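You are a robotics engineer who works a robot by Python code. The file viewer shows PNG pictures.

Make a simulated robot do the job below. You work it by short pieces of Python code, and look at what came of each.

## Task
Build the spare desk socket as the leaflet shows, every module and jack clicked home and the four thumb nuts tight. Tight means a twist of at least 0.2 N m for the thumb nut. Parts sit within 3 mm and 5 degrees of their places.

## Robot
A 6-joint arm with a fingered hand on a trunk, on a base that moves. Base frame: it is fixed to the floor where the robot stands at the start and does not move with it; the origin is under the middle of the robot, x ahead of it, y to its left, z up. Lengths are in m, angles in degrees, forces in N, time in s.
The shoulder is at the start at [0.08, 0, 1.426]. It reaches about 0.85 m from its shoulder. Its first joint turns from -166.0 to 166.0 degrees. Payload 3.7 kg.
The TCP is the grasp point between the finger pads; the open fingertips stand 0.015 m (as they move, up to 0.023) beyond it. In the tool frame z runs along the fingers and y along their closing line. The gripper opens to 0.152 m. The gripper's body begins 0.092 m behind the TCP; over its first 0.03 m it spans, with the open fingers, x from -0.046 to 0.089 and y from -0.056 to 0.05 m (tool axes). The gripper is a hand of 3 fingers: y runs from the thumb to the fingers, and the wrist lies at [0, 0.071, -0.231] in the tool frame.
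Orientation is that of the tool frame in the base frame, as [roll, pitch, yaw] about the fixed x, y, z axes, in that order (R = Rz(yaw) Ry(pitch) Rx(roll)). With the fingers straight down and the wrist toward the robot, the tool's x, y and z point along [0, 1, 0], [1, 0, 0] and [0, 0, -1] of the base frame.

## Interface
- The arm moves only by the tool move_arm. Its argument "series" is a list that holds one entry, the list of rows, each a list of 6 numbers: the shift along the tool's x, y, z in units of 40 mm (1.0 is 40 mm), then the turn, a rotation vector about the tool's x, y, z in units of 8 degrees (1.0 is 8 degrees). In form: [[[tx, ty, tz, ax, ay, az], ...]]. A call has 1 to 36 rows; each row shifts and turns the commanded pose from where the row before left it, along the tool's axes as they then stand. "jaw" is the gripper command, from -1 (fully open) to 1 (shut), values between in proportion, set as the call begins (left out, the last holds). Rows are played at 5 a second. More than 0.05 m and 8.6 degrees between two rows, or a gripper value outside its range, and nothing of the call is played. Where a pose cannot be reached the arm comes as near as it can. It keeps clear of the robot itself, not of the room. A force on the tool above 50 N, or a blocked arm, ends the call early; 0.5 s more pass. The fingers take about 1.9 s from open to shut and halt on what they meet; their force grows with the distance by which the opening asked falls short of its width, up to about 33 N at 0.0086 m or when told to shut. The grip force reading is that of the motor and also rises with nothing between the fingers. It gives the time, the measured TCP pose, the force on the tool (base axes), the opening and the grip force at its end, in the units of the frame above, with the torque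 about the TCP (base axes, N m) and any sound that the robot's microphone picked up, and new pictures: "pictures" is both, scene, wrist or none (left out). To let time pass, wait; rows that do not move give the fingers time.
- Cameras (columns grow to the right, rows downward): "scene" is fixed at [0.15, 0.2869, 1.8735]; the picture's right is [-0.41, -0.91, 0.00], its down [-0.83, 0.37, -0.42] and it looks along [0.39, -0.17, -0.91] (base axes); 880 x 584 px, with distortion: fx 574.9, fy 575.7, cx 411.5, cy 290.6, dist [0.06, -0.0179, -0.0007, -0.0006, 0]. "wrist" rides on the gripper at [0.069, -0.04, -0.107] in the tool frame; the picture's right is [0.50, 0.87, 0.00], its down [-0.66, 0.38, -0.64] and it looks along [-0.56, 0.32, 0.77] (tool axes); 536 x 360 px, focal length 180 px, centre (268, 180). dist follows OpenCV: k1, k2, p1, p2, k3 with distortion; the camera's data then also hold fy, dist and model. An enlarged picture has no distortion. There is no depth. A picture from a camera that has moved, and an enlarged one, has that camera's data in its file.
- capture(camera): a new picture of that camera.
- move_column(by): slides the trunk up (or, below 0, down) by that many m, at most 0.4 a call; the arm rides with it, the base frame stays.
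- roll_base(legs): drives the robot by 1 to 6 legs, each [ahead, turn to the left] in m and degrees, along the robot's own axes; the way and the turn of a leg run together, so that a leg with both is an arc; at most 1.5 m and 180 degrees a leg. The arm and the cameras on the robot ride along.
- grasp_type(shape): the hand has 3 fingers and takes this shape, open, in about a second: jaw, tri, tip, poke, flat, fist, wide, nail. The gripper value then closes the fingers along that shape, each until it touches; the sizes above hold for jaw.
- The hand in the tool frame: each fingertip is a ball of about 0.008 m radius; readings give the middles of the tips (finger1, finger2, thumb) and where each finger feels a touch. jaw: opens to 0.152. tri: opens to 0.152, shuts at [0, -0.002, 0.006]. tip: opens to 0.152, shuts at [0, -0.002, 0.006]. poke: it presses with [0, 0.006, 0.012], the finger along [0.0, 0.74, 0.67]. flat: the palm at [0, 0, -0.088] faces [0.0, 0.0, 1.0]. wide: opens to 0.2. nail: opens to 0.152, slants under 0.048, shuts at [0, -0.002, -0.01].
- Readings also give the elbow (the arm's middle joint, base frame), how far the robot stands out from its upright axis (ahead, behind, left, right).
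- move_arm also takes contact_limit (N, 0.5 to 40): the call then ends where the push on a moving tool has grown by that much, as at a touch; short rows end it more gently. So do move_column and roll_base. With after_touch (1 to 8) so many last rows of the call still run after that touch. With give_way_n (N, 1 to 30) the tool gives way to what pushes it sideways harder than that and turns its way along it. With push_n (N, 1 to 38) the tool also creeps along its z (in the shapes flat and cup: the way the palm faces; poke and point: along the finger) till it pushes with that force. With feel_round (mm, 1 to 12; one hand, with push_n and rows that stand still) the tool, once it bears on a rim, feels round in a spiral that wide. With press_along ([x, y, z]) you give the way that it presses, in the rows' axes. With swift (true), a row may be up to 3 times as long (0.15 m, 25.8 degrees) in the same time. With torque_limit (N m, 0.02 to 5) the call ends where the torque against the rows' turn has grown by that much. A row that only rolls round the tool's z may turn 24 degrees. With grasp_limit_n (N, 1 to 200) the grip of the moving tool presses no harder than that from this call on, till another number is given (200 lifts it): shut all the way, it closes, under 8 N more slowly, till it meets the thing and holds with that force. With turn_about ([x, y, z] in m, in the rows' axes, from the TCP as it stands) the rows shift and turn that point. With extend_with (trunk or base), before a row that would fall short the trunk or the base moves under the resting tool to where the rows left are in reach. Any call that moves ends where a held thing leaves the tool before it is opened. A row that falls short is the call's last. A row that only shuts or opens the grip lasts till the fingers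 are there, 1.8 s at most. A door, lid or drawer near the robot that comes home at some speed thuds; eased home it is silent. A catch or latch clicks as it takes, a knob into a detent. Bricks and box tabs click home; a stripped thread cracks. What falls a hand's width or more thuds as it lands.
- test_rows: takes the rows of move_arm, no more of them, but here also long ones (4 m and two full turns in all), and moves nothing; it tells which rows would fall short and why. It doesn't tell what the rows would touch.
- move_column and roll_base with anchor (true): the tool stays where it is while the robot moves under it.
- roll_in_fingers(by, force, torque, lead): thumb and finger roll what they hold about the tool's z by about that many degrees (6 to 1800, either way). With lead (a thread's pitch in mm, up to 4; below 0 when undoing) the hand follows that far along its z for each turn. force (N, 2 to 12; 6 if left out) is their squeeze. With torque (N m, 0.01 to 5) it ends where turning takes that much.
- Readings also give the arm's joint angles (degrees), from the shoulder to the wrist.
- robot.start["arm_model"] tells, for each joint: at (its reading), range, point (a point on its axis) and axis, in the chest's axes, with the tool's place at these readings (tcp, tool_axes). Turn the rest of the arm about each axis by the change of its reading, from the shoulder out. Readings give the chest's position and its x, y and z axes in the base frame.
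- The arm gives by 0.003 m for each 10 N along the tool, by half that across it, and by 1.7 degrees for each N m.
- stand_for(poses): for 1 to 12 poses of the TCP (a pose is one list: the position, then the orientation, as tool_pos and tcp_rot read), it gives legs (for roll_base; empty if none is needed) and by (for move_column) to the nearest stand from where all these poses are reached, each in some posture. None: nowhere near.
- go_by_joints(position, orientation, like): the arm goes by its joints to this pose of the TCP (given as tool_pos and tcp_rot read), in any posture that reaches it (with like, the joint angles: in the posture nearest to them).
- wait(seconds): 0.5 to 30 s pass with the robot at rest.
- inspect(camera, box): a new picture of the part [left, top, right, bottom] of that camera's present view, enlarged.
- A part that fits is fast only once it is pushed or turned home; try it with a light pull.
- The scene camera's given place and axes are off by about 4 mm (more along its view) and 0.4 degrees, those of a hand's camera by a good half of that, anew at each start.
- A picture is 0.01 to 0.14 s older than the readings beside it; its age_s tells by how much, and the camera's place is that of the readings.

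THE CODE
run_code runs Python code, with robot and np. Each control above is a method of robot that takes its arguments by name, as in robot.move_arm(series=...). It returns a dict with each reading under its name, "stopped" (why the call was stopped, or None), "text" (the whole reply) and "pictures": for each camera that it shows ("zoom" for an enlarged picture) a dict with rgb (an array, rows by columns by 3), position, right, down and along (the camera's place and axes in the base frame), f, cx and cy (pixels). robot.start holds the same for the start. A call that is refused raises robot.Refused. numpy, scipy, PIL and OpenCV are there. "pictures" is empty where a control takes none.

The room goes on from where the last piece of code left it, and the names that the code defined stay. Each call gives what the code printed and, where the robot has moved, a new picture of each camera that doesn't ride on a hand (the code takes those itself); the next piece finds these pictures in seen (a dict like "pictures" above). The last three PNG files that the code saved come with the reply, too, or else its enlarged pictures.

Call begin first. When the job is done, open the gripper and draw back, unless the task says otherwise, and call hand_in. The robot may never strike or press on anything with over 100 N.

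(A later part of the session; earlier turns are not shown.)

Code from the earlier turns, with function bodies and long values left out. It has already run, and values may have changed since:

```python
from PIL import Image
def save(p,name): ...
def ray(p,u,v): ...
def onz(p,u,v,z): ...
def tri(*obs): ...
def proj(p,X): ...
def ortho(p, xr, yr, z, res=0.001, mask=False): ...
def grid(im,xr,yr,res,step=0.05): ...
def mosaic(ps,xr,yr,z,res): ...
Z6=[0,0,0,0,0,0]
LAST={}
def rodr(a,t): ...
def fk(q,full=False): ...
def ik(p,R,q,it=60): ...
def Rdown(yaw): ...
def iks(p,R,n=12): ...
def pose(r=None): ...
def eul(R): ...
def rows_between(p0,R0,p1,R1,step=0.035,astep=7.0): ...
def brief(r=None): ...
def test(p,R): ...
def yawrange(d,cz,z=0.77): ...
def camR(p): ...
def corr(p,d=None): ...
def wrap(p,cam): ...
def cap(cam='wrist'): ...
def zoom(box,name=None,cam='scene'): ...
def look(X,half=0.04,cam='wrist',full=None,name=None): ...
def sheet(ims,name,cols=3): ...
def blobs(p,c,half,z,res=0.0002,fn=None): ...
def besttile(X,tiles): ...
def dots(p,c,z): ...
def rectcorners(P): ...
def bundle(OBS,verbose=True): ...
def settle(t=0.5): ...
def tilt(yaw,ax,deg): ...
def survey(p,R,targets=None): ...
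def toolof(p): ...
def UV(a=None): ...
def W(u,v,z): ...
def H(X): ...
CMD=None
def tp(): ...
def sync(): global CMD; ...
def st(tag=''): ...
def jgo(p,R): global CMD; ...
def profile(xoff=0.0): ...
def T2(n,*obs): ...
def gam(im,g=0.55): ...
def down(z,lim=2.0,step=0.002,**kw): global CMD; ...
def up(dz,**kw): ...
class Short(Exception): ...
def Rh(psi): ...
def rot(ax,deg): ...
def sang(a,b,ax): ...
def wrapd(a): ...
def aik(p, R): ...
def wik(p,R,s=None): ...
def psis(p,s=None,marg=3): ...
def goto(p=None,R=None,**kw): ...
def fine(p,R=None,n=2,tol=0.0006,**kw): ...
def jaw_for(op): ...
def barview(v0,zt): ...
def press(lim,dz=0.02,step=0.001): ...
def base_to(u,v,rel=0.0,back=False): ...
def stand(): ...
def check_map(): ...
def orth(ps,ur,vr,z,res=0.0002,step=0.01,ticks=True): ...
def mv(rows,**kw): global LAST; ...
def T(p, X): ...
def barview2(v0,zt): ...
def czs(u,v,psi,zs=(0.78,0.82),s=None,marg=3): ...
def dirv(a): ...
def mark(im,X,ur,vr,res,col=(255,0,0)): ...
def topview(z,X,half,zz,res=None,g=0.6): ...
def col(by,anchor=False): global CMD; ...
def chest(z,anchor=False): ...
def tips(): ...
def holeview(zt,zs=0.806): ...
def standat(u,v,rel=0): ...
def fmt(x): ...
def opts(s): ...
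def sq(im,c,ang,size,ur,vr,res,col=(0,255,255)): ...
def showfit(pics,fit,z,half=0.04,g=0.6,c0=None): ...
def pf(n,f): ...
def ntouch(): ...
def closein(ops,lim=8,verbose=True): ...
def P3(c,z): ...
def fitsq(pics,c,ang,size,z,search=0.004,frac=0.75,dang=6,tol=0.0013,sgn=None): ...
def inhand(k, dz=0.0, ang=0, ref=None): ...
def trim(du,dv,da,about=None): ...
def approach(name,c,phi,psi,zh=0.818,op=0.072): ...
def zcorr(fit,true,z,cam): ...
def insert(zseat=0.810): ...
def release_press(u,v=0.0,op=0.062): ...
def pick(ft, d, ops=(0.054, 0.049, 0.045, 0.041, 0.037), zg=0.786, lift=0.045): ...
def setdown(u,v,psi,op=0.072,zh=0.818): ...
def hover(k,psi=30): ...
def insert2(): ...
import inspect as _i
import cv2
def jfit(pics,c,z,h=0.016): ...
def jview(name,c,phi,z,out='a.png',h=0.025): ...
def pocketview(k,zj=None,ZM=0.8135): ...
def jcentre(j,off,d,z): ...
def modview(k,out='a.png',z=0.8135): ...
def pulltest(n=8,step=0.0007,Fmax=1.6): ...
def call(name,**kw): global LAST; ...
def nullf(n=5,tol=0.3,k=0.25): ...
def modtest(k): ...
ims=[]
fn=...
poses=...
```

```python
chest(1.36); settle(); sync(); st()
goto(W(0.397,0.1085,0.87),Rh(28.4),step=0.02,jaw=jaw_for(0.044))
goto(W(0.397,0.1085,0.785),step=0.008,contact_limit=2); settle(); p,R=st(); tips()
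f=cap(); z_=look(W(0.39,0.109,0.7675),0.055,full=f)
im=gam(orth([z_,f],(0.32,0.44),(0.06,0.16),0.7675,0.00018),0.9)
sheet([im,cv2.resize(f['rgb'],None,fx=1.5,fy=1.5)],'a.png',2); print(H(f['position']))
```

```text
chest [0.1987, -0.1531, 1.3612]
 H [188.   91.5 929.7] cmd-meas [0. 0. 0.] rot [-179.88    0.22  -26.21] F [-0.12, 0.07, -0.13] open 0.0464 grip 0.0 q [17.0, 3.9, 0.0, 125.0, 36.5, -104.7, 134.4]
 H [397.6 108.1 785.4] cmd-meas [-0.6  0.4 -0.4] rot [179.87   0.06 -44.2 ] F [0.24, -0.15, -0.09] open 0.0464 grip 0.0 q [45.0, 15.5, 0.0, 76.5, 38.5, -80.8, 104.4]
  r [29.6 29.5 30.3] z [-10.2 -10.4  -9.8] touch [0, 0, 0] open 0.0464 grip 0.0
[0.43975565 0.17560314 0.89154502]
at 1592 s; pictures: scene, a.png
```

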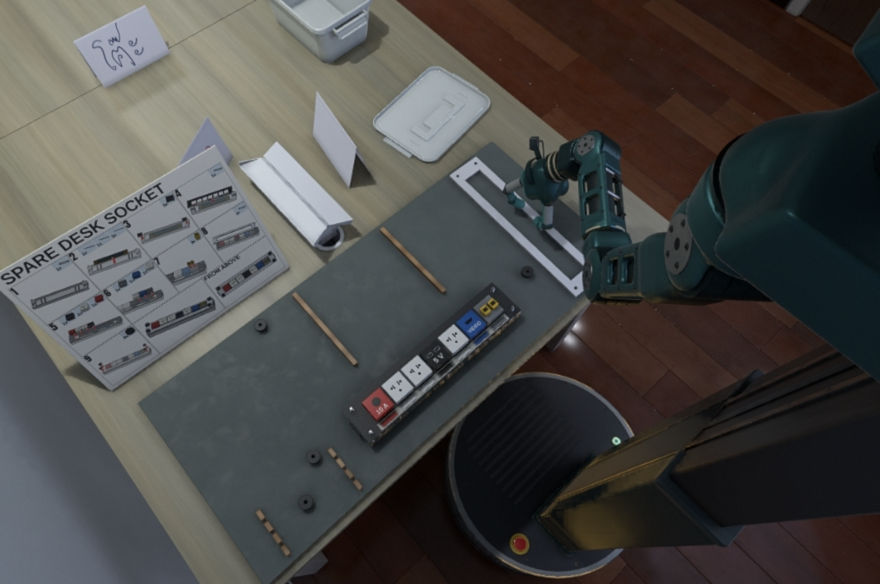

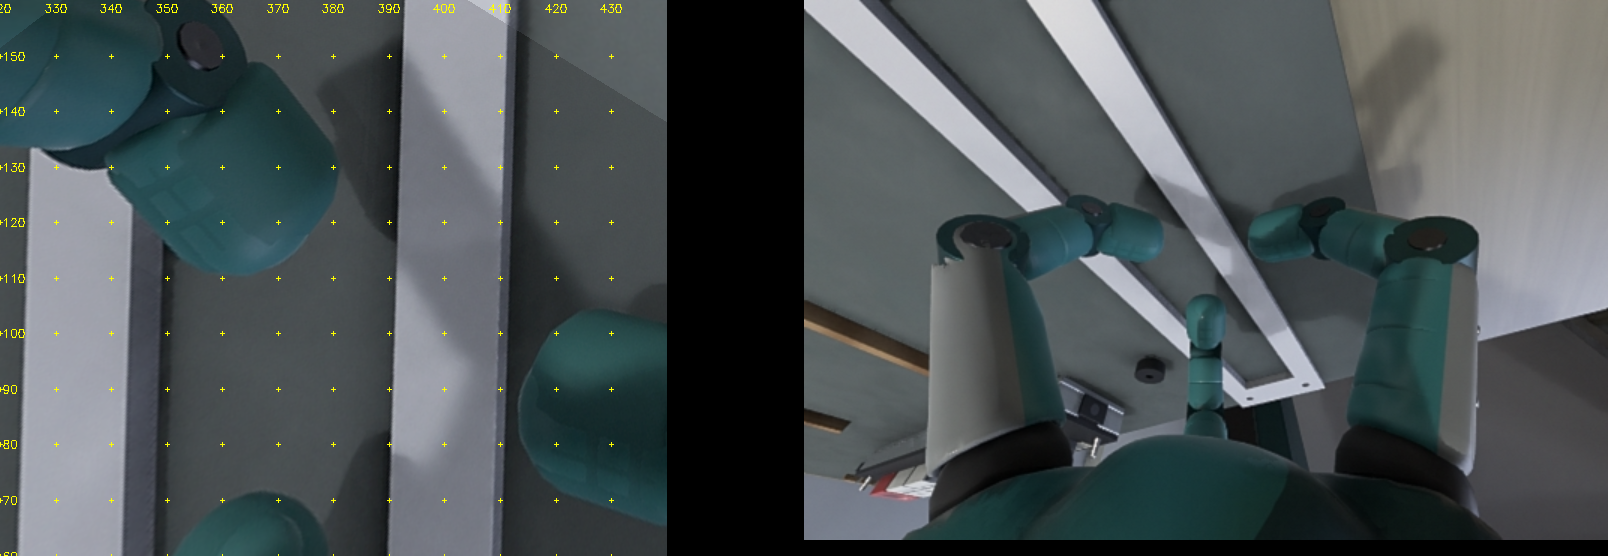

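```python
trim(-3.7,0,0)
r=goto(np.r_[CMD[0][:2],0.770],step=0.003,contact_limit=1.5); print(r['stopped'])
r=down(0.750,1.5,0.0008); settle(); st(); tips(); print(LAST['touch'],LAST['mean force'])
f=cap(); z_=look(W(0.395,0.109,0.7675),0.045,full=f); Image.fromarray(cv2.resize(z_['rgb'],None,fx=1.6,fy=1.6)).save('a.png')
```

```text
None
stop: stopped in row 18: the force on the tool changed by as much as was asked; the commanded pose now lies on the row's line, as far along as the tool got
 H [394.  108.5 757.7] cmd-meas [-0. -0.  0.] rot [-179.99    0.01  -44.14] F [0.11, -0.19, 0.52] open 0.0465 grip 0.1 q [44.5, 15.7, 0.0, 70.2, 39.2, -75.7, 100.9]
  r [29.6 29.5 30.3] z [-10.2 -10.4  -9.8] touch [0, 1, 0] open 0.0465 grip 0.1
[None, [-0.022, 0.0125, -0.0016], None] [0.11, -0.19, 0.52]
at 1599 s; pictures: scene, a.png
```

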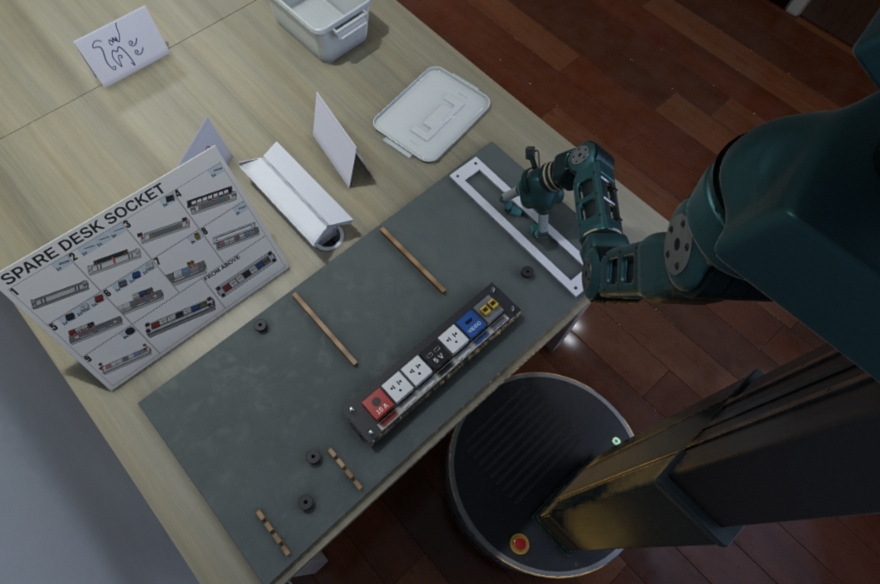

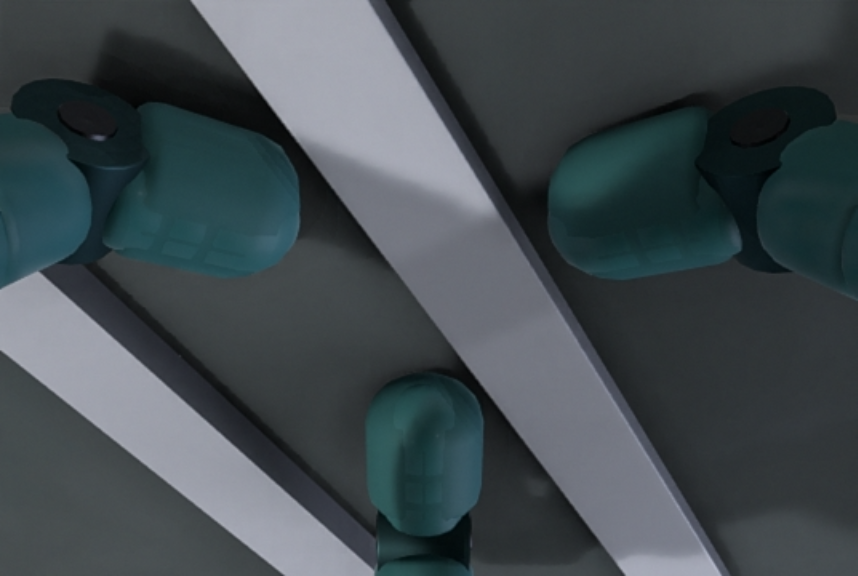

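```python
mv([Z6]*3,push_n=3); tips()
mv([Z6]*6,jaw=1,grasp_limit_n=6,push_n=3); tips()
mv([Z6]*4,jaw=1,grasp_limit_n=18); settle(); tips(); print(LAST['touch'],LAST['mean force']); sync(); st()
for i in range(4):
    goto(CMD[0]+[0,0,0.002],tail=3); print((H(tp()[0])*1e3).round(1),LAST['mean force'],LAST['ft_torque'],LAST['opening'])
tips(); print(LAST['touch'])
f=cap(); z_=look(W(0.385,0.109,0.7675),0.06,full=f); Image.fromarray(cv2.resize(z_['rgb'],None,fx=1.6,fy=1.6)).save('a.png')
z2=look(W(0.36,-0.06,0.7675),0.06,cam='scene',name='b.png')
```

```text
r [29.6 29.5 30.3] z [-10.2 -10.4  -9.8] touch [0, 1, 0] open 0.0437 grip 0.0
  r [23.8 14.9 14.8] z [-10.5 -11.  -11.2] touch [1, 1, 1] open 0.0212 grip 6.5
  r [26.  11.6 11.8] z [ -9.7 -11.8 -11.4] touch [1, 1, 1] open 0.0165 grip 17.9
[[0.0179, 0.01, -0.0069], [-0.0019, 0.0069, -0.0053], [0.0046, -0.0056, -0.0044]] [-0.2, 1.03, 1.03]
 H [392.9 108.2 757. ] cmd-meas [0. 0. 0.] rot [179.92   0.01 -44.12] F [-0.2, 1.03, 1.03] open 0.0165 grip 17.9 q [44.5, 15.8, 0.0, 70.0, 39.2, -75.5, 100.8]
[393.5 108.8 757.4] [0.05, 0.09, -1.1] [-0.01, -0.01, 0.01] 0.0162
[393.9 108.  759.9] [0.46, -0.08, -1.12] [0.02, 0.02, 0.03] 0.0156
[395.2 108.  761.9] [-0.01, -0.26, -1.55] [0.01, -0.02, 0.0] 0.0157
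[393.6 106.8 764.3] [-0.33, 0.19, -1.66] [-0.03, 0.02, -0.01] 0.0157
  r [26.  11.8 11.2] z [ -9.7 -10.9 -11.6] touch [1, 1, 1] open 0.0157 grip 12.1
[[0.0177, 0.0102, -0.0067], [-0.0026, 0.0068, -0.0049], [0.005, -0.0066, -0.0055]]
at 1608 s; pictures: scene, a.png, b.png
```

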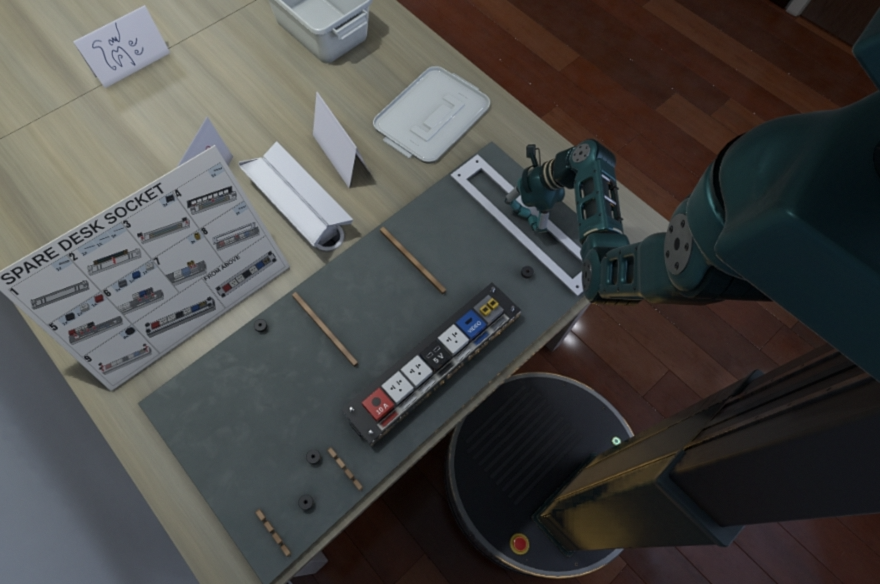

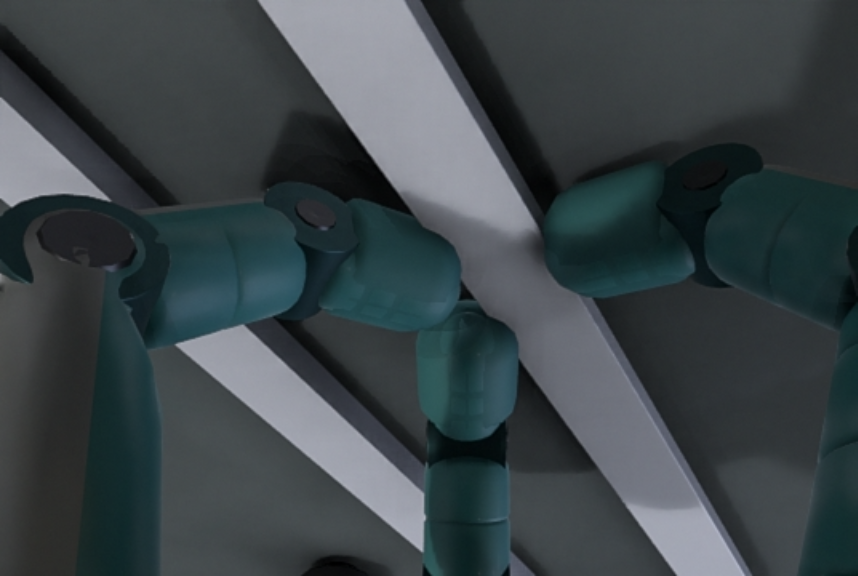

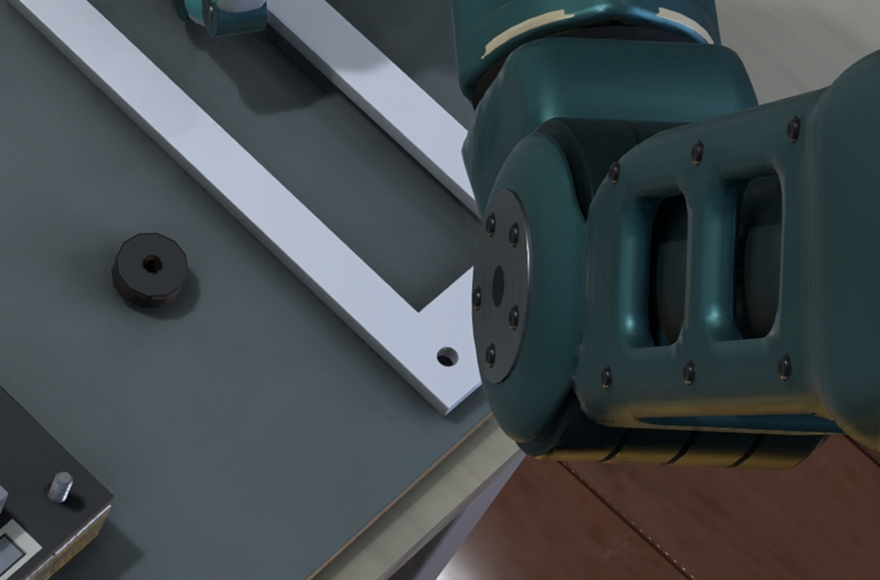

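```python
for i in range(3):
    goto(CMD[0]+[0,0,0.002],tail=3); print((H(tp()[0])*1e3).round(1),LAST['mean force'],LAST['ft_torque'],LAST['opening'])
f=cap(); za=look(W(0.385,0.109,0.7675),0.06,full=f)
settle(10); tips(); print(LAST['touch'],LAST['mean force'])
f=cap(); zb=look(W(0.385,0.109,0.7675),0.06,full=f); sheet([za,zb,f],'a.png',3)
z2=look(W(0.37,0.28,0.7675),0.06,cam='scene'); z3=look(W(0.35,-0.06,0.7675),0.06,cam='scene')
sheet([gam(orth([z2],(0.31,0.44),(0.23,0.33),0.7675,0.0002),0.9),gam(orth([z3],(0.30,0.43),(-0.11,-0.01),0.7675,0.0002),0.9)],'b.png',2)
```

```text
[393.2 107.9 766.2] [0.32, -0.31, -1.69] [-0.05, -0.06, -0.03] 0.0157
[392.9 107.9 767.3] [0.08, 0.06, -1.22] [-0.02, 0.0, 0.0] 0.0149
[392.  108.1 771.4] [-0.21, 0.3, -1.76] [0.0, -0.02, 0.01] 0.0147
  r [26.7 10.  10.8] z [ -9.9 -11.6 -11.6] touch [1, 1, 1] open 0.0147 grip 18.2
[[0.0178, 0.0119, -0.0062], [-0.0004, 0.0057, -0.0049], [0.0056, -0.0042, -0.0047]] [-0.01, 0.05, -1.72]
at 1621 s; pictures: scene, a.png, b.png
```

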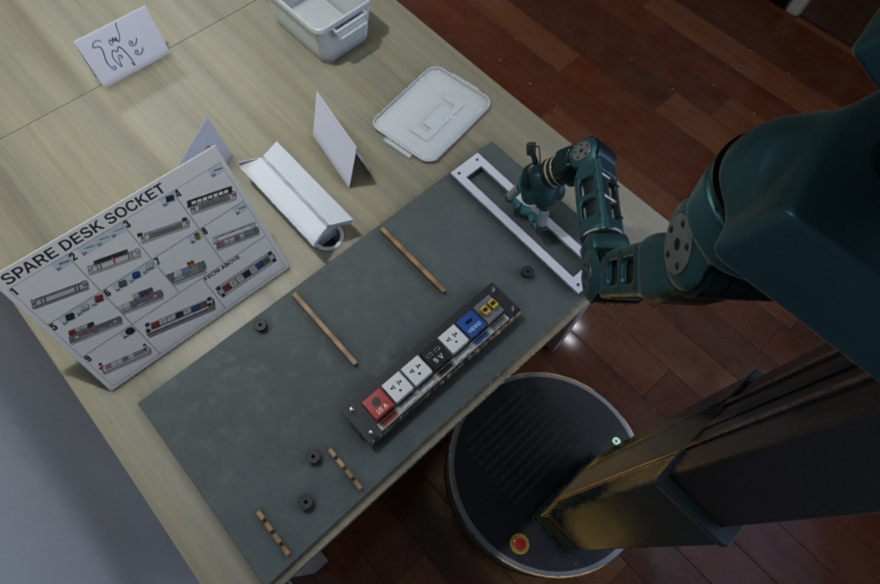

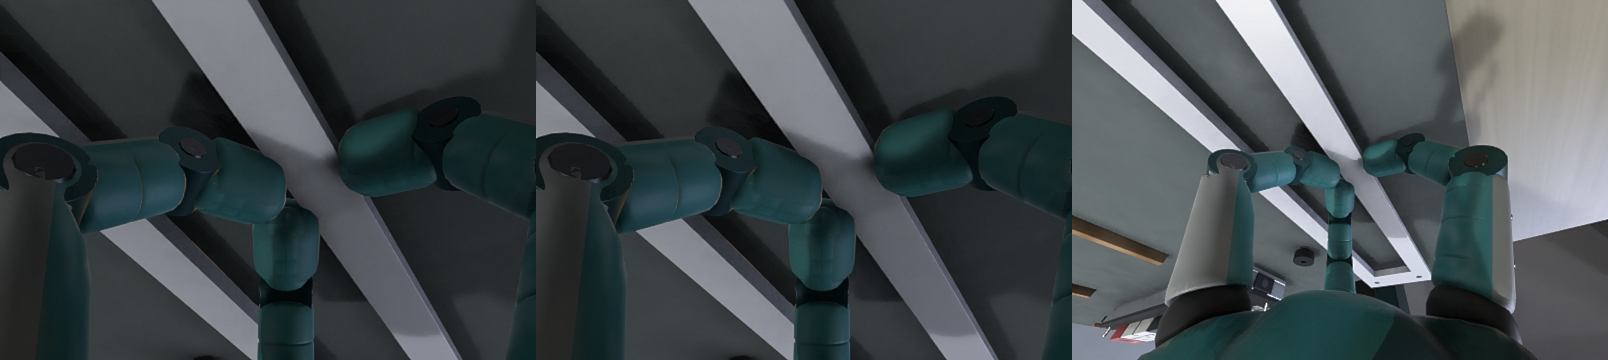

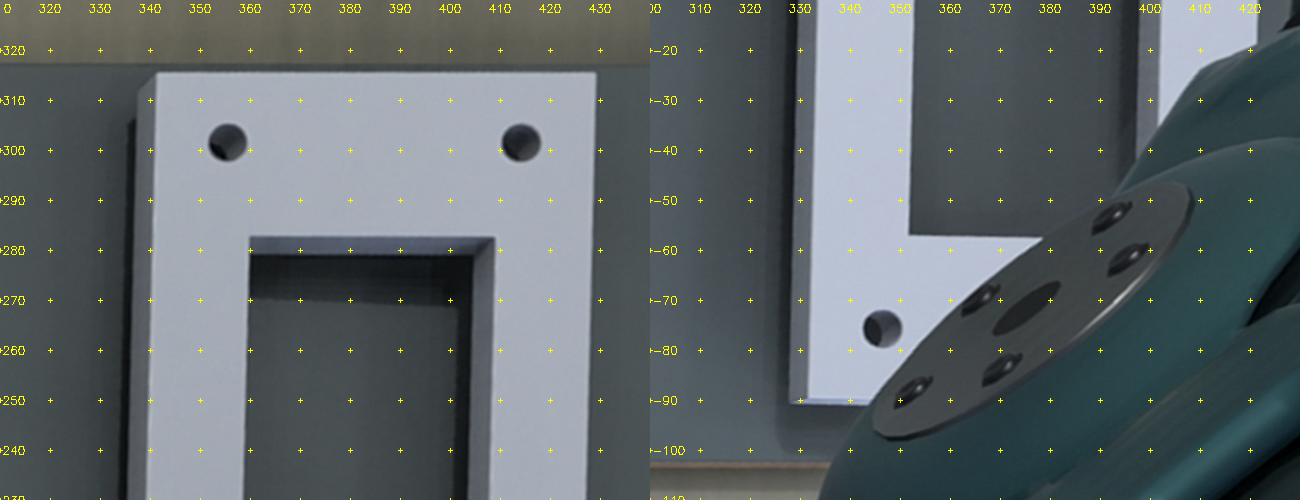

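```python
goto(np.r_[CMD[0][:2],0.795],step=0.003); tips()
goto(W(0.34,0.17,0.795),Rh(72),step=0.005,astep=1.6); tips()
goto(W(0.16,0.187,0.795),Rh(119.6),step=0.007,astep=1.6); tips()
goto(W(0.0,0.187,0.795),step=0.007); settle(); st(); tips(); print(LAST['mean force'])
f=cap(); Image.fromarray(cv2.resize(f['rgb'],None,fx=1.6,fy=1.6)).save('a.png')
```

```text
r [26.7 10.   8.7] z [ -9.9 -11.6 -12.3] touch [1, 1, 1] open 0.0147 grip 18.2
  r [26.7  9.6  8.7] z [ -9.9 -11.8 -12.3] touch [1, 1, 1] open 0.0147 grip 18.1
  r [26.7  9.6  8.7] z [ -9.9 -11.8 -12.3] touch [1, 1, 1] open 0.0146 grip 17.9
 H [  1.2 186.3 795. ] cmd-meas [-1.2  0.7  0. ] rot [-179.97    0.09   47.13] F [0.24, 0.13, -1.71] open 0.0146 grip 18.3 q [-11.6, 30.6, 0.0, 54.1, 38.1, -97.2, 72.8]
  r [26.7  9.6  8.7] z [ -9.9 -11.8 -12.3] touch [1, 1, 1] open 0.0146 grip 18.3
[0.24, 0.13, -1.71]
at 1641 s; pictures: scene, a.png
```

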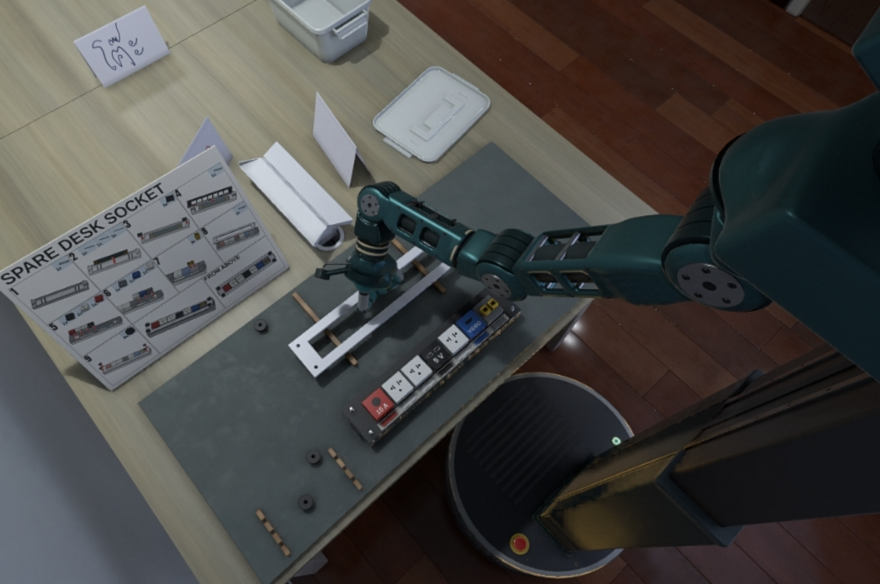

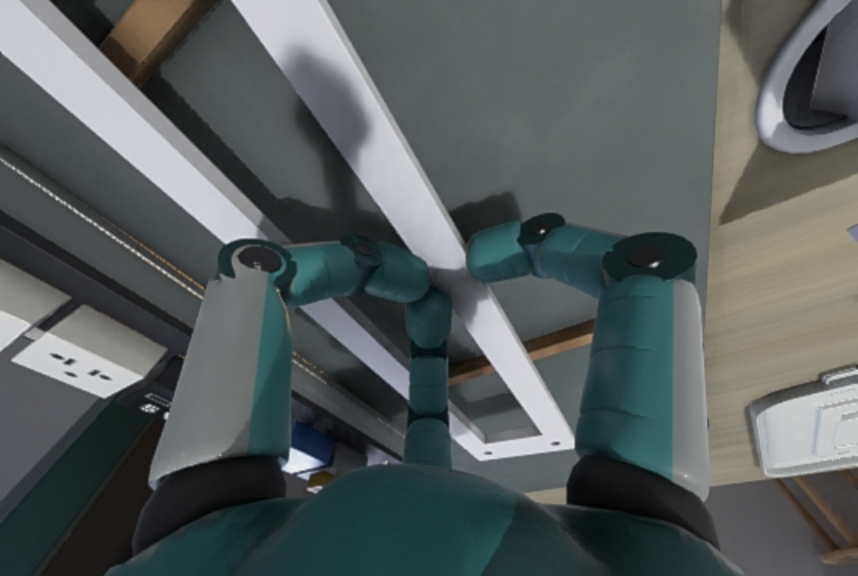

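```python
goto(np.r_[CMD[0][:2],0.783],step=0.003,contact_limit=1.5)
r=down(0.764,3.0,0.0008); settle(); st(); print(LAST['mean force'])
mv([Z6]*3,jaw=1,grasp_limit_n=3); settle(); print(LAST['mean force'])
mv([Z6]*4,jaw=jaw_for(0.044)); tips()
up(0.05,step=0.008)
r=call('grasp_type',shape='tip'); settle(); sync()
goto(W(0,0.18,0.84),Rh(60),astep=6,jaw=jaw_for(0.14)); settle(); st(); tips()
f=cap(); s=cap('scene')
def coverfit(zt,vc,cam='wrist'):
    full=cap(cam); ims=[]; zs=[]
    for u in (-0.1875,0.1875):
        z=look(W(u,vc,zt),0.055,cam=cam,full=full); zs.append(z)
        ims.append(gam(orth([z,full],(u-0.035,u+0.035),(vc-0.055,vc+0.055),zt,0.00018),0.9))
    return ims,zs,full
a1,_,_=coverfit(0.780,0.163); a2,_,_=coverfit(0.780,0.163,'scene'); sheet(a1+a2,'a.png',4)
```

```text
stop: stopped in row 19: the force on the tool changed by as much as was asked; the commanded pose now lies on the row's line, as far along as the tool got
 H [  2.8 186.  770.9] cmd-meas [ 0.  -0.  -0.1] rot [-179.93    0.09   47.2 ] F [0.31, 0.27, 0.04] open 0.015 grip 18.4 q [-11.5, 32.6, 0.0, 44.8, 37.8, -91.6, 68.3]
[0.31, 0.27, 0.04]
[0.81, -0.01, 1.08]
  r [30.1 29.3 29.9] z [ -9.8  -9.6 -10.1] touch [0, 0, 0] open 0.043 grip 0.1
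 H [ -0.9 181.2 839.8] cmd-meas [ 0.9 -1.2  0.2] rot [-179.94   -0.02  -12.61] F [-0.23, -0.08, -0.25] open 0.1385 grip 0.0 q [-14.2, 15.6, 0.0, 88.2, 28.2, -75.1, 134.3]
  r [78.5 77.8 79.8] z [6.3 5.5 6. ] touch [0, 0, 0] open 0.1385 grip 0.0
at 1656 s; pictures: scene, a.png
```

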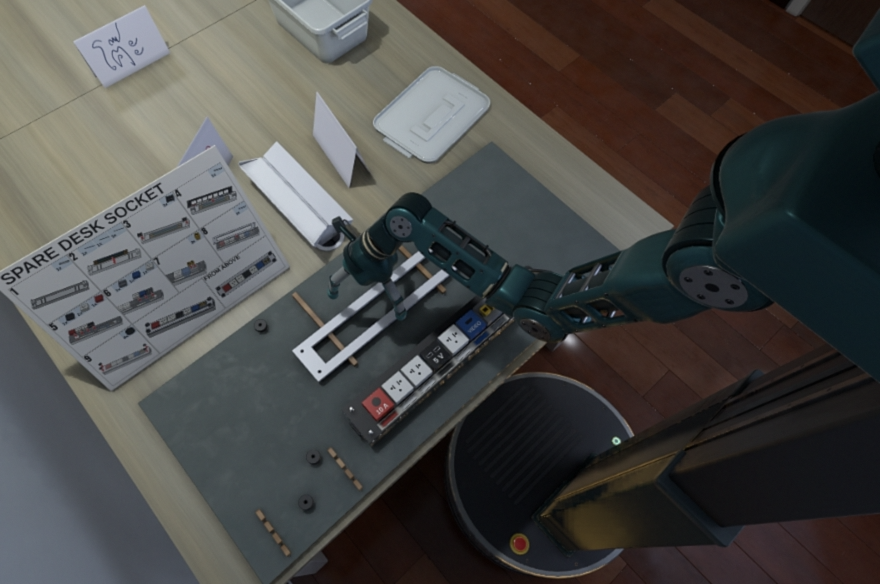

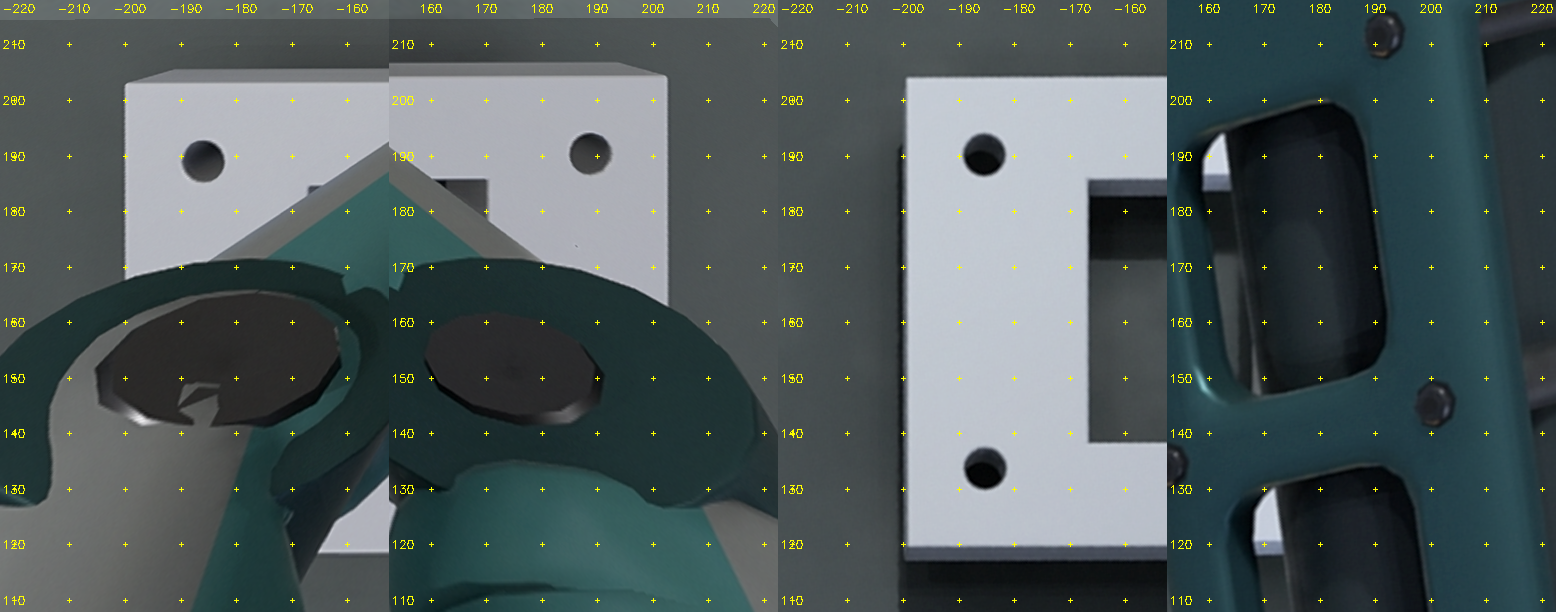

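```python
goto(W(0.0013,0.1805,0.80),Rh(60.2),step=0.008)
r=goto(np.r_[CMD[0][:2],0.783],step=0.002,contact_limit=1.5); settle(); st(); assert not r['stopped']
closein((0.130,0.124,0.118,0.112,0.106),lim=8)
mv([Z6]*4,jaw=1,grasp_limit_n=16); settle(); tips(); print(LAST['touch'],LAST['mean force'])
sync(); up(0.012,step=0.002); settle(2); tips(); print(LAST['touch'],LAST['mean force'],LAST['ft_torque']); p,R=st()
a1,_,f=coverfit(p[2]-0.003,0.158); sheet(a1+[f['rgb']],'a.png',3)
```

```text
H [  2.9 179.9 783.6] cmd-meas [-1.6  0.6 -0.6] rot [-179.93    0.    -12.49] F [0.03, -0.06, 0.1] open 0.1385 grip 0.1 q [-13.9, 15.4, 0.0, 76.3, 30.6, -64.8, 127.6]
0.13  r [73.1 73.6 73.1] z [5.4 6.1 5.7] touch [0, 0, 0] open 0.1291 grip 0.1
0.124  r [69.8 70.8 69.7] z [7.6 7.  5.5] touch [0, 0, 0] open 0.1243 grip 0.3
0.118  r [67.7 67.9 66.5] z [5.1 5.9 6. ] touch [0, 0, 0] open 0.1189 grip 0.2
0.112  r [62.1 65.7 63.3] z [7.5 5.9 6.5] touch [1, 1, 1] open 0.1113 grip 1.9
  r [60.  65.7 61. ] z [7.8 5.9 5.8] touch [1, 1, 1] open 0.1095 grip 7.8
  r [56.7 66.9 55.5] z [7.5 5.7 5.8] touch [1, 1, 1] open 0.1038 grip 16.1
[[0.0436, 0.0309, 0.0068], [-0.0526, 0.0312, 0.0062], [-0.0049, -0.0526, 0.0057]] [0.14, 0.6, -0.19]
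  r [55.1 66.9 54.1] z [6.8 5.7 6.8] touch [1, 1, 1] open 0.1022 grip 15.4
[[0.0424, 0.0313, 0.006], [-0.0545, 0.0304, 0.006], [-0.0054, -0.0534, 0.0056]] [-0.13, -0.13, -1.53] [0.0, -0.04, 0.02]
 H [  1.8 182.6 796.1] cmd-meas [ 1.1 -2.7 -1. ] rot [-180.     -0.07  -12.5 ] F [-0.13, -0.13, -1.53] open 0.1022 grip 15.4 q [-13.9, 15.3, 0.0, 79.1, 30.0, -67.0, 129.1]
at 1673 s; pictures: scene, a.png
```

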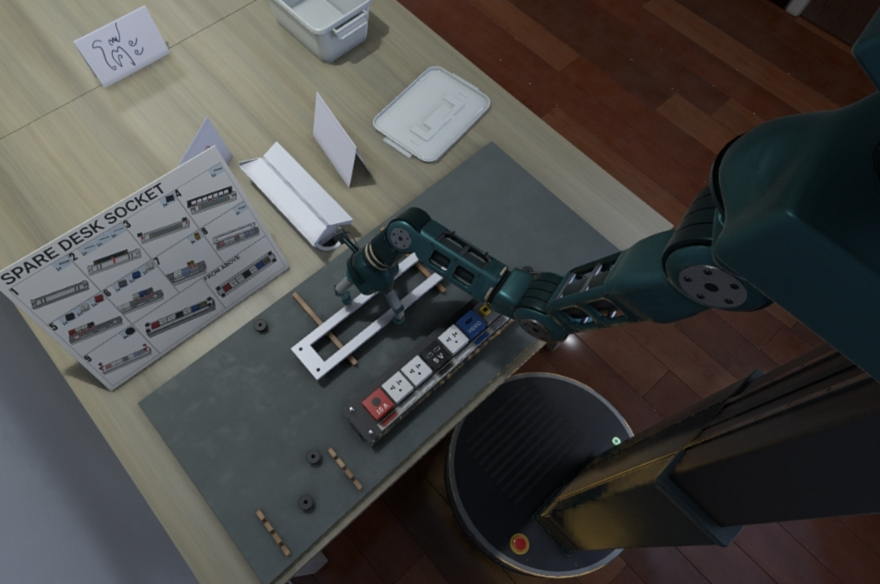

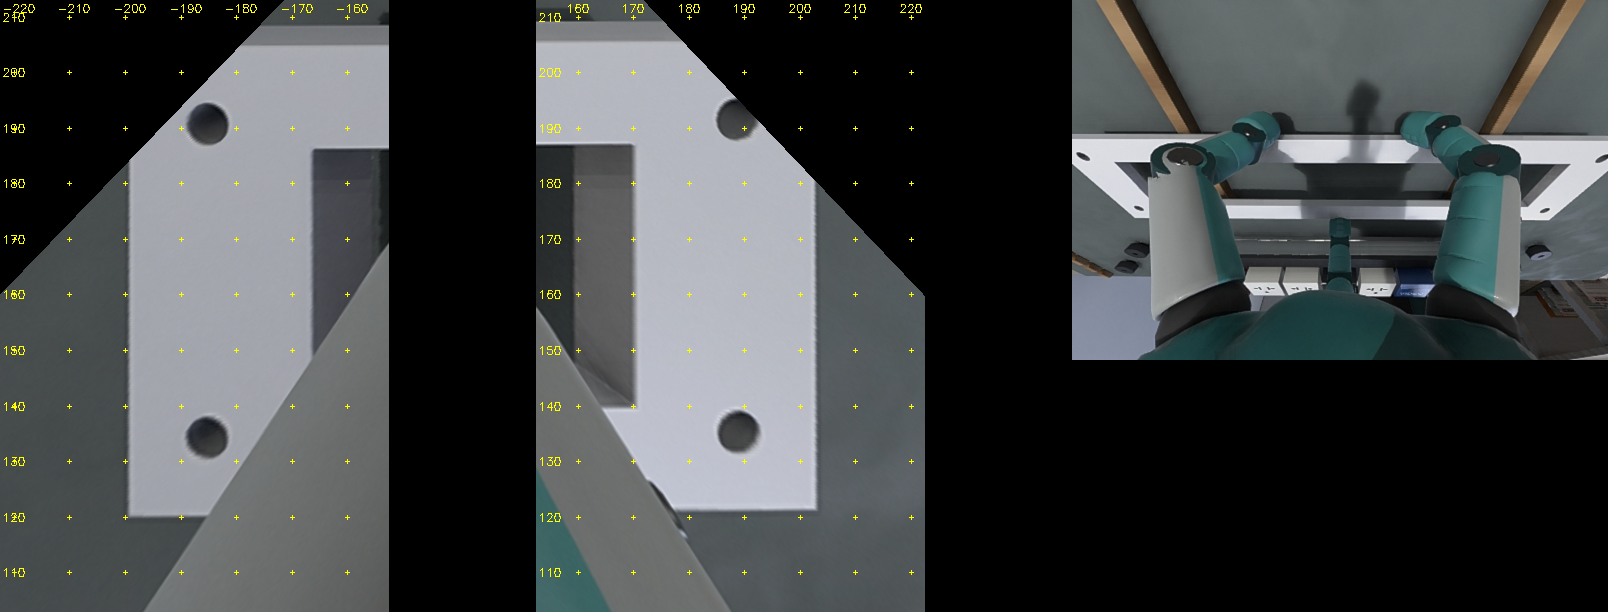

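```python
goto(np.r_[CMD[0][:2],0.855],step=0.005)
goto(W(0.0003,0.0205,0.855),Rh(60.05),step=0.008); tips()
goto(W(0.0003,0.0205,0.841),step=0.003,contact_limit=1.5); settle(); p,R=st(); tips()
def holes2(zt,zs=0.807):
    f=cap(); s=cap('scene'); top=[];bot=[]
    for cam,full,u in (('wrist',f,-0.1875),('wrist',f,0.1875),('scene',s,-0.1875),('scene',s,0.1875)):
        z=look(W(u,0,zt),0.05 if cam=='wrist' else 0.04,cam=cam,full=full)
        top.append(gam(orth([z,full],(u-0.03,u+0.03),(-0.048,0.048),zt,0.00016),0.7))
        bot.append(gam(orth([z,full],(u-0.03,u+0.03),(-0.048,0.048),zs,0.00016),0.7))
    sheet(top,'a.png',4); sheet(bot,'b.png',4); print('cam',H(f['position'])); return f,s
f,s=holes2(p[2]-0.0033)
```

```text
r [55.1 66.9 55. ] z [6.8 5.7 6. ] touch [1, 1, 1] open 0.1016 grip 16.4
 H [  0.4  21.6 839.3] cmd-meas [-0.1 -1.1  1.7] rot [180.    -0.13 -12.54] F [-0.27, 0.51, -1.38] open 0.1015 grip 16.2 q [-23.9, -9.6, 0.0, 118.7, 22.7, -75.9, 145.2]
  r [55.1 66.9 55. ] z [6.8 5.7 6. ] touch [1, 1, 1] open 0.1015 grip 16.2
cam [0.00090732 0.10077514 0.94584247]
at 1682 s; pictures: scene, a.png, b.png
```

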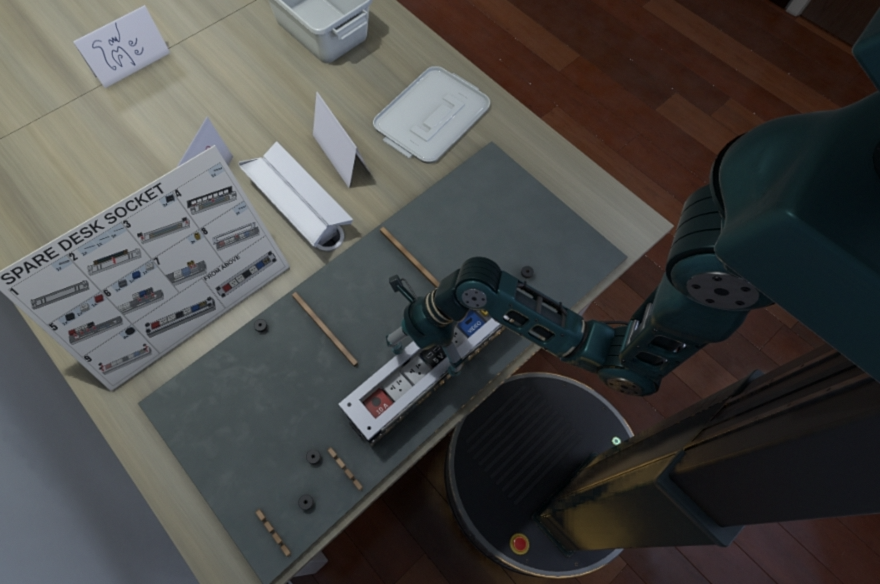

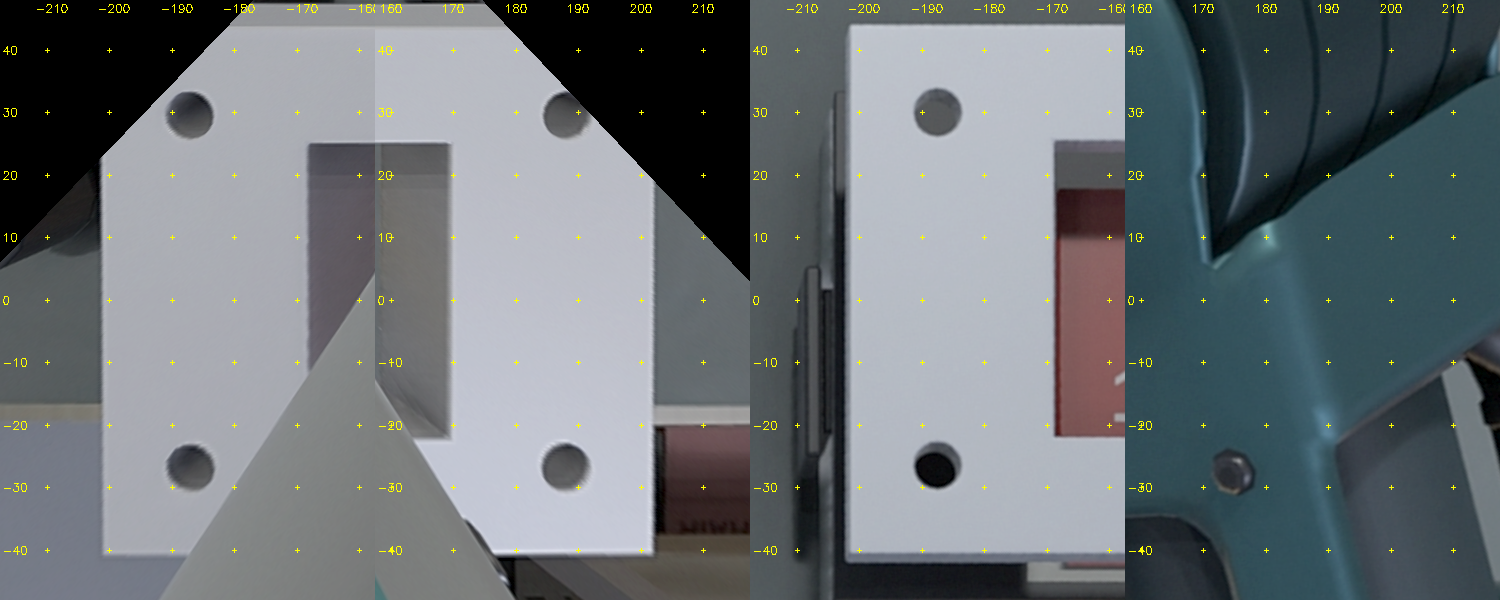

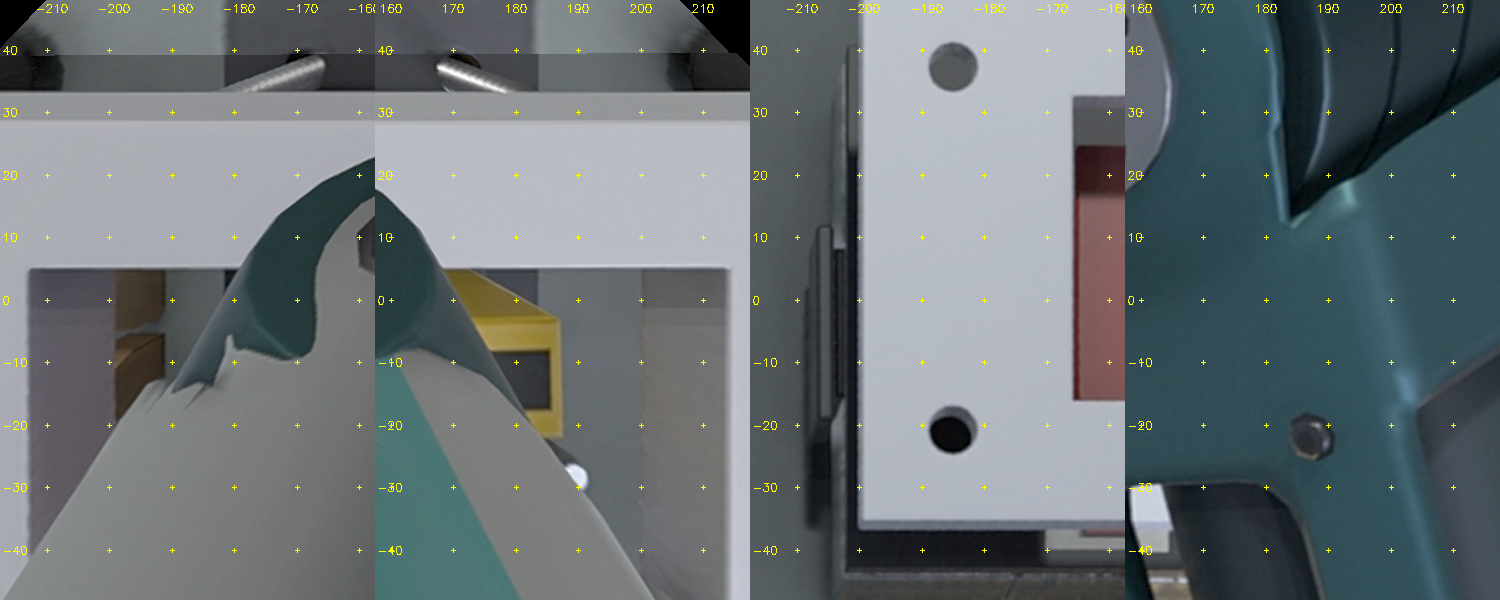

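```python
trim(0.5,-1.6,0)
r=goto(np.r_[CMD[0][:2],0.828],step=0.002,contact_limit=1.5); print(r['stopped']); settle(); p,R=st(); tips()
f,s=holes2(p[2]-0.0033)
zt=p[2]-0.0033
z=look(W(-0.03,0.0,0.8135),0.06,full=f); 
i1=gam(orth([z,f],(-0.08,0.08),(-0.035,0.05),0.8135,0.0002),0.8); Image.fromarray(i1).save('b.png')
```

```text
None
 H [  0.2  19.3 827.5] cmd-meas [ 0.6 -0.4  0.5] rot [-179.95   -0.09  -12.52] F [0.34, -0.06, -1.84] open 0.1015 grip 15.9 q [-24.0, -10.3, 0.0, 116.5, 23.0, -73.1, 144.2]
  r [55.1 66.9 55. ] z [6.8 5.7 6. ] touch [1, 1, 1] open 0.1015 grip 15.9
cam [0.00082014 0.09849651 0.93394179]
at 1685 s; pictures: scene, a.png, b.png
```

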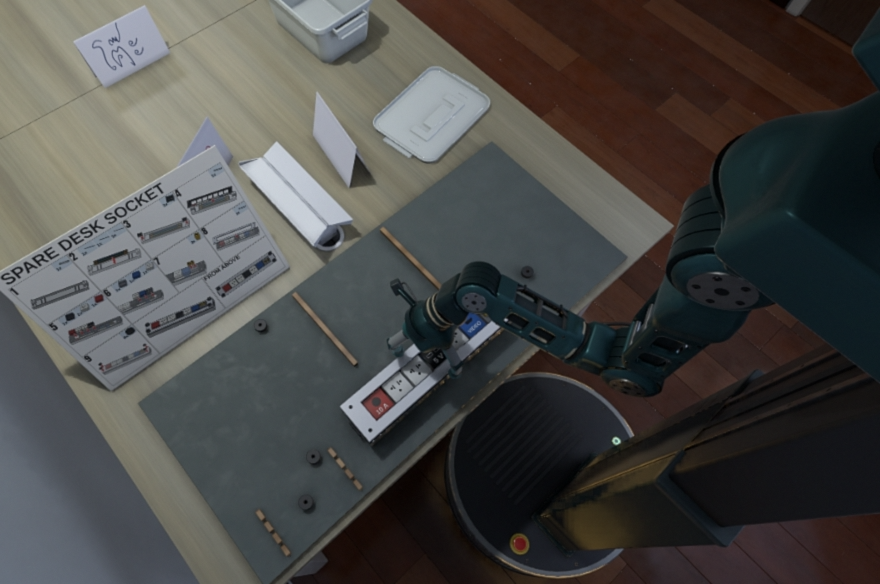

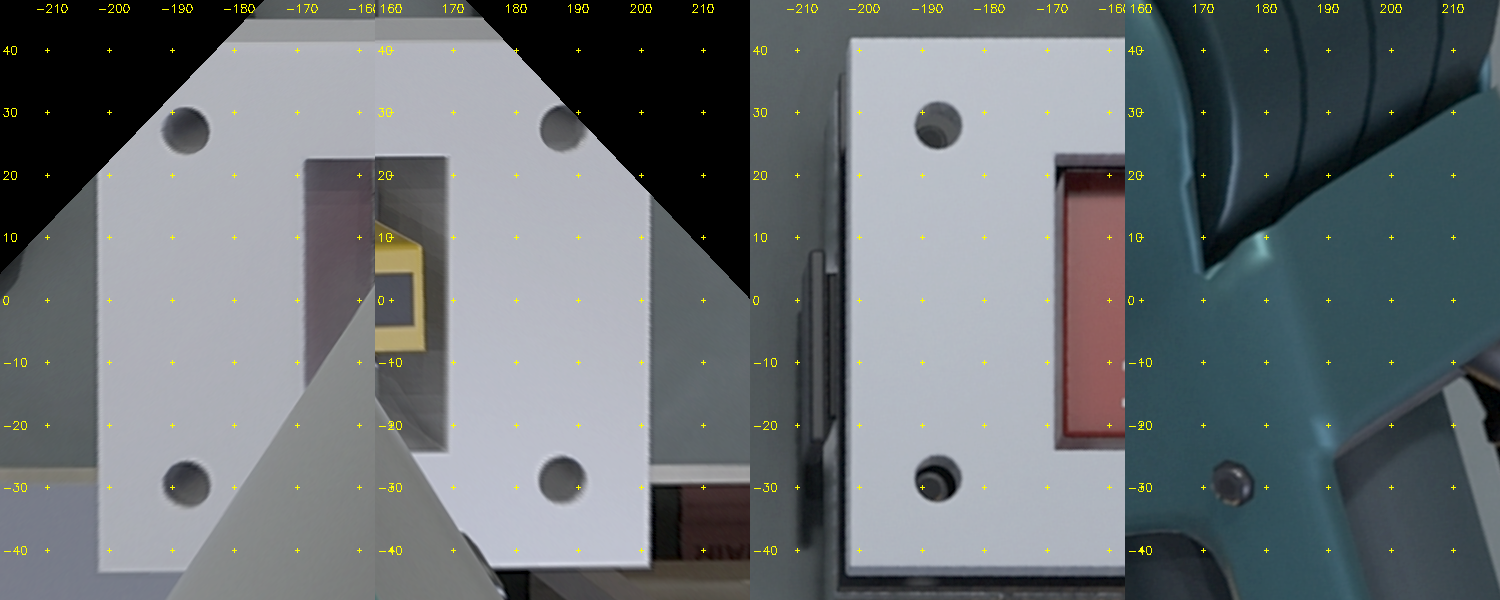

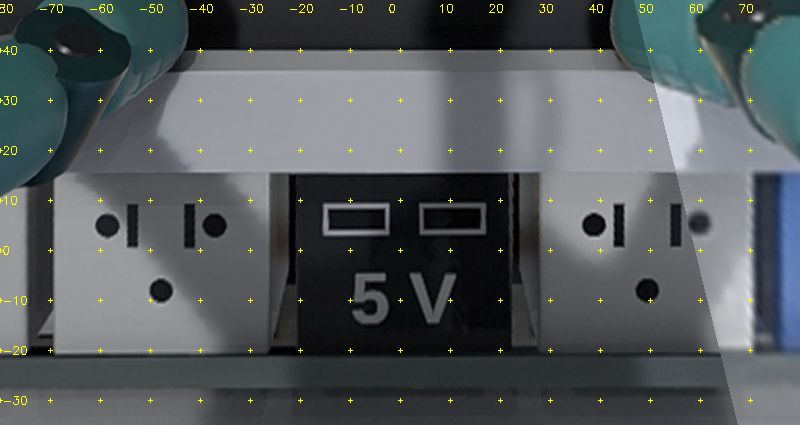

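```python
trim(0.5,1.2,-0.05)
r=goto(np.r_[CMD[0][:2],0.8205],step=0.001,contact_limit=1.0); print(r['stopped']); settle(); p,R=st(); print(LAST['mean force'])
f,s=holes2(p[2]-0.0033)
z=look(W(-0.1875,0,0.815),0.02,cam='scene',full=s)
i1=gam(orth([z],(-0.2,-0.175),(-0.04,0.04),p[2]-0.0033,0.0001,step=0.005),0.5); i2=gam(orth([z],(-0.2,-0.175),(-0.04,0.04),0.807,0.0001,step=0.005),0.5); sheet([i1,i2],'b.png',2)
```

```text
None
 H [ -0.3  20.  820.3] cmd-meas [1.6 0.1 0.2] rot [-179.84    0.02  -12.62] F [-0.01, 0.52, -1.55] open 0.1015 grip 16.3 q [-23.8, -10.3, 0.0, 114.8, 23.3, -71.7, 143.3]
[-0.01, 0.52, -1.55]
cam [0.00064552 0.09928267 0.92674063]
at 1688 s; pictures: scene, a.png, b.png
```

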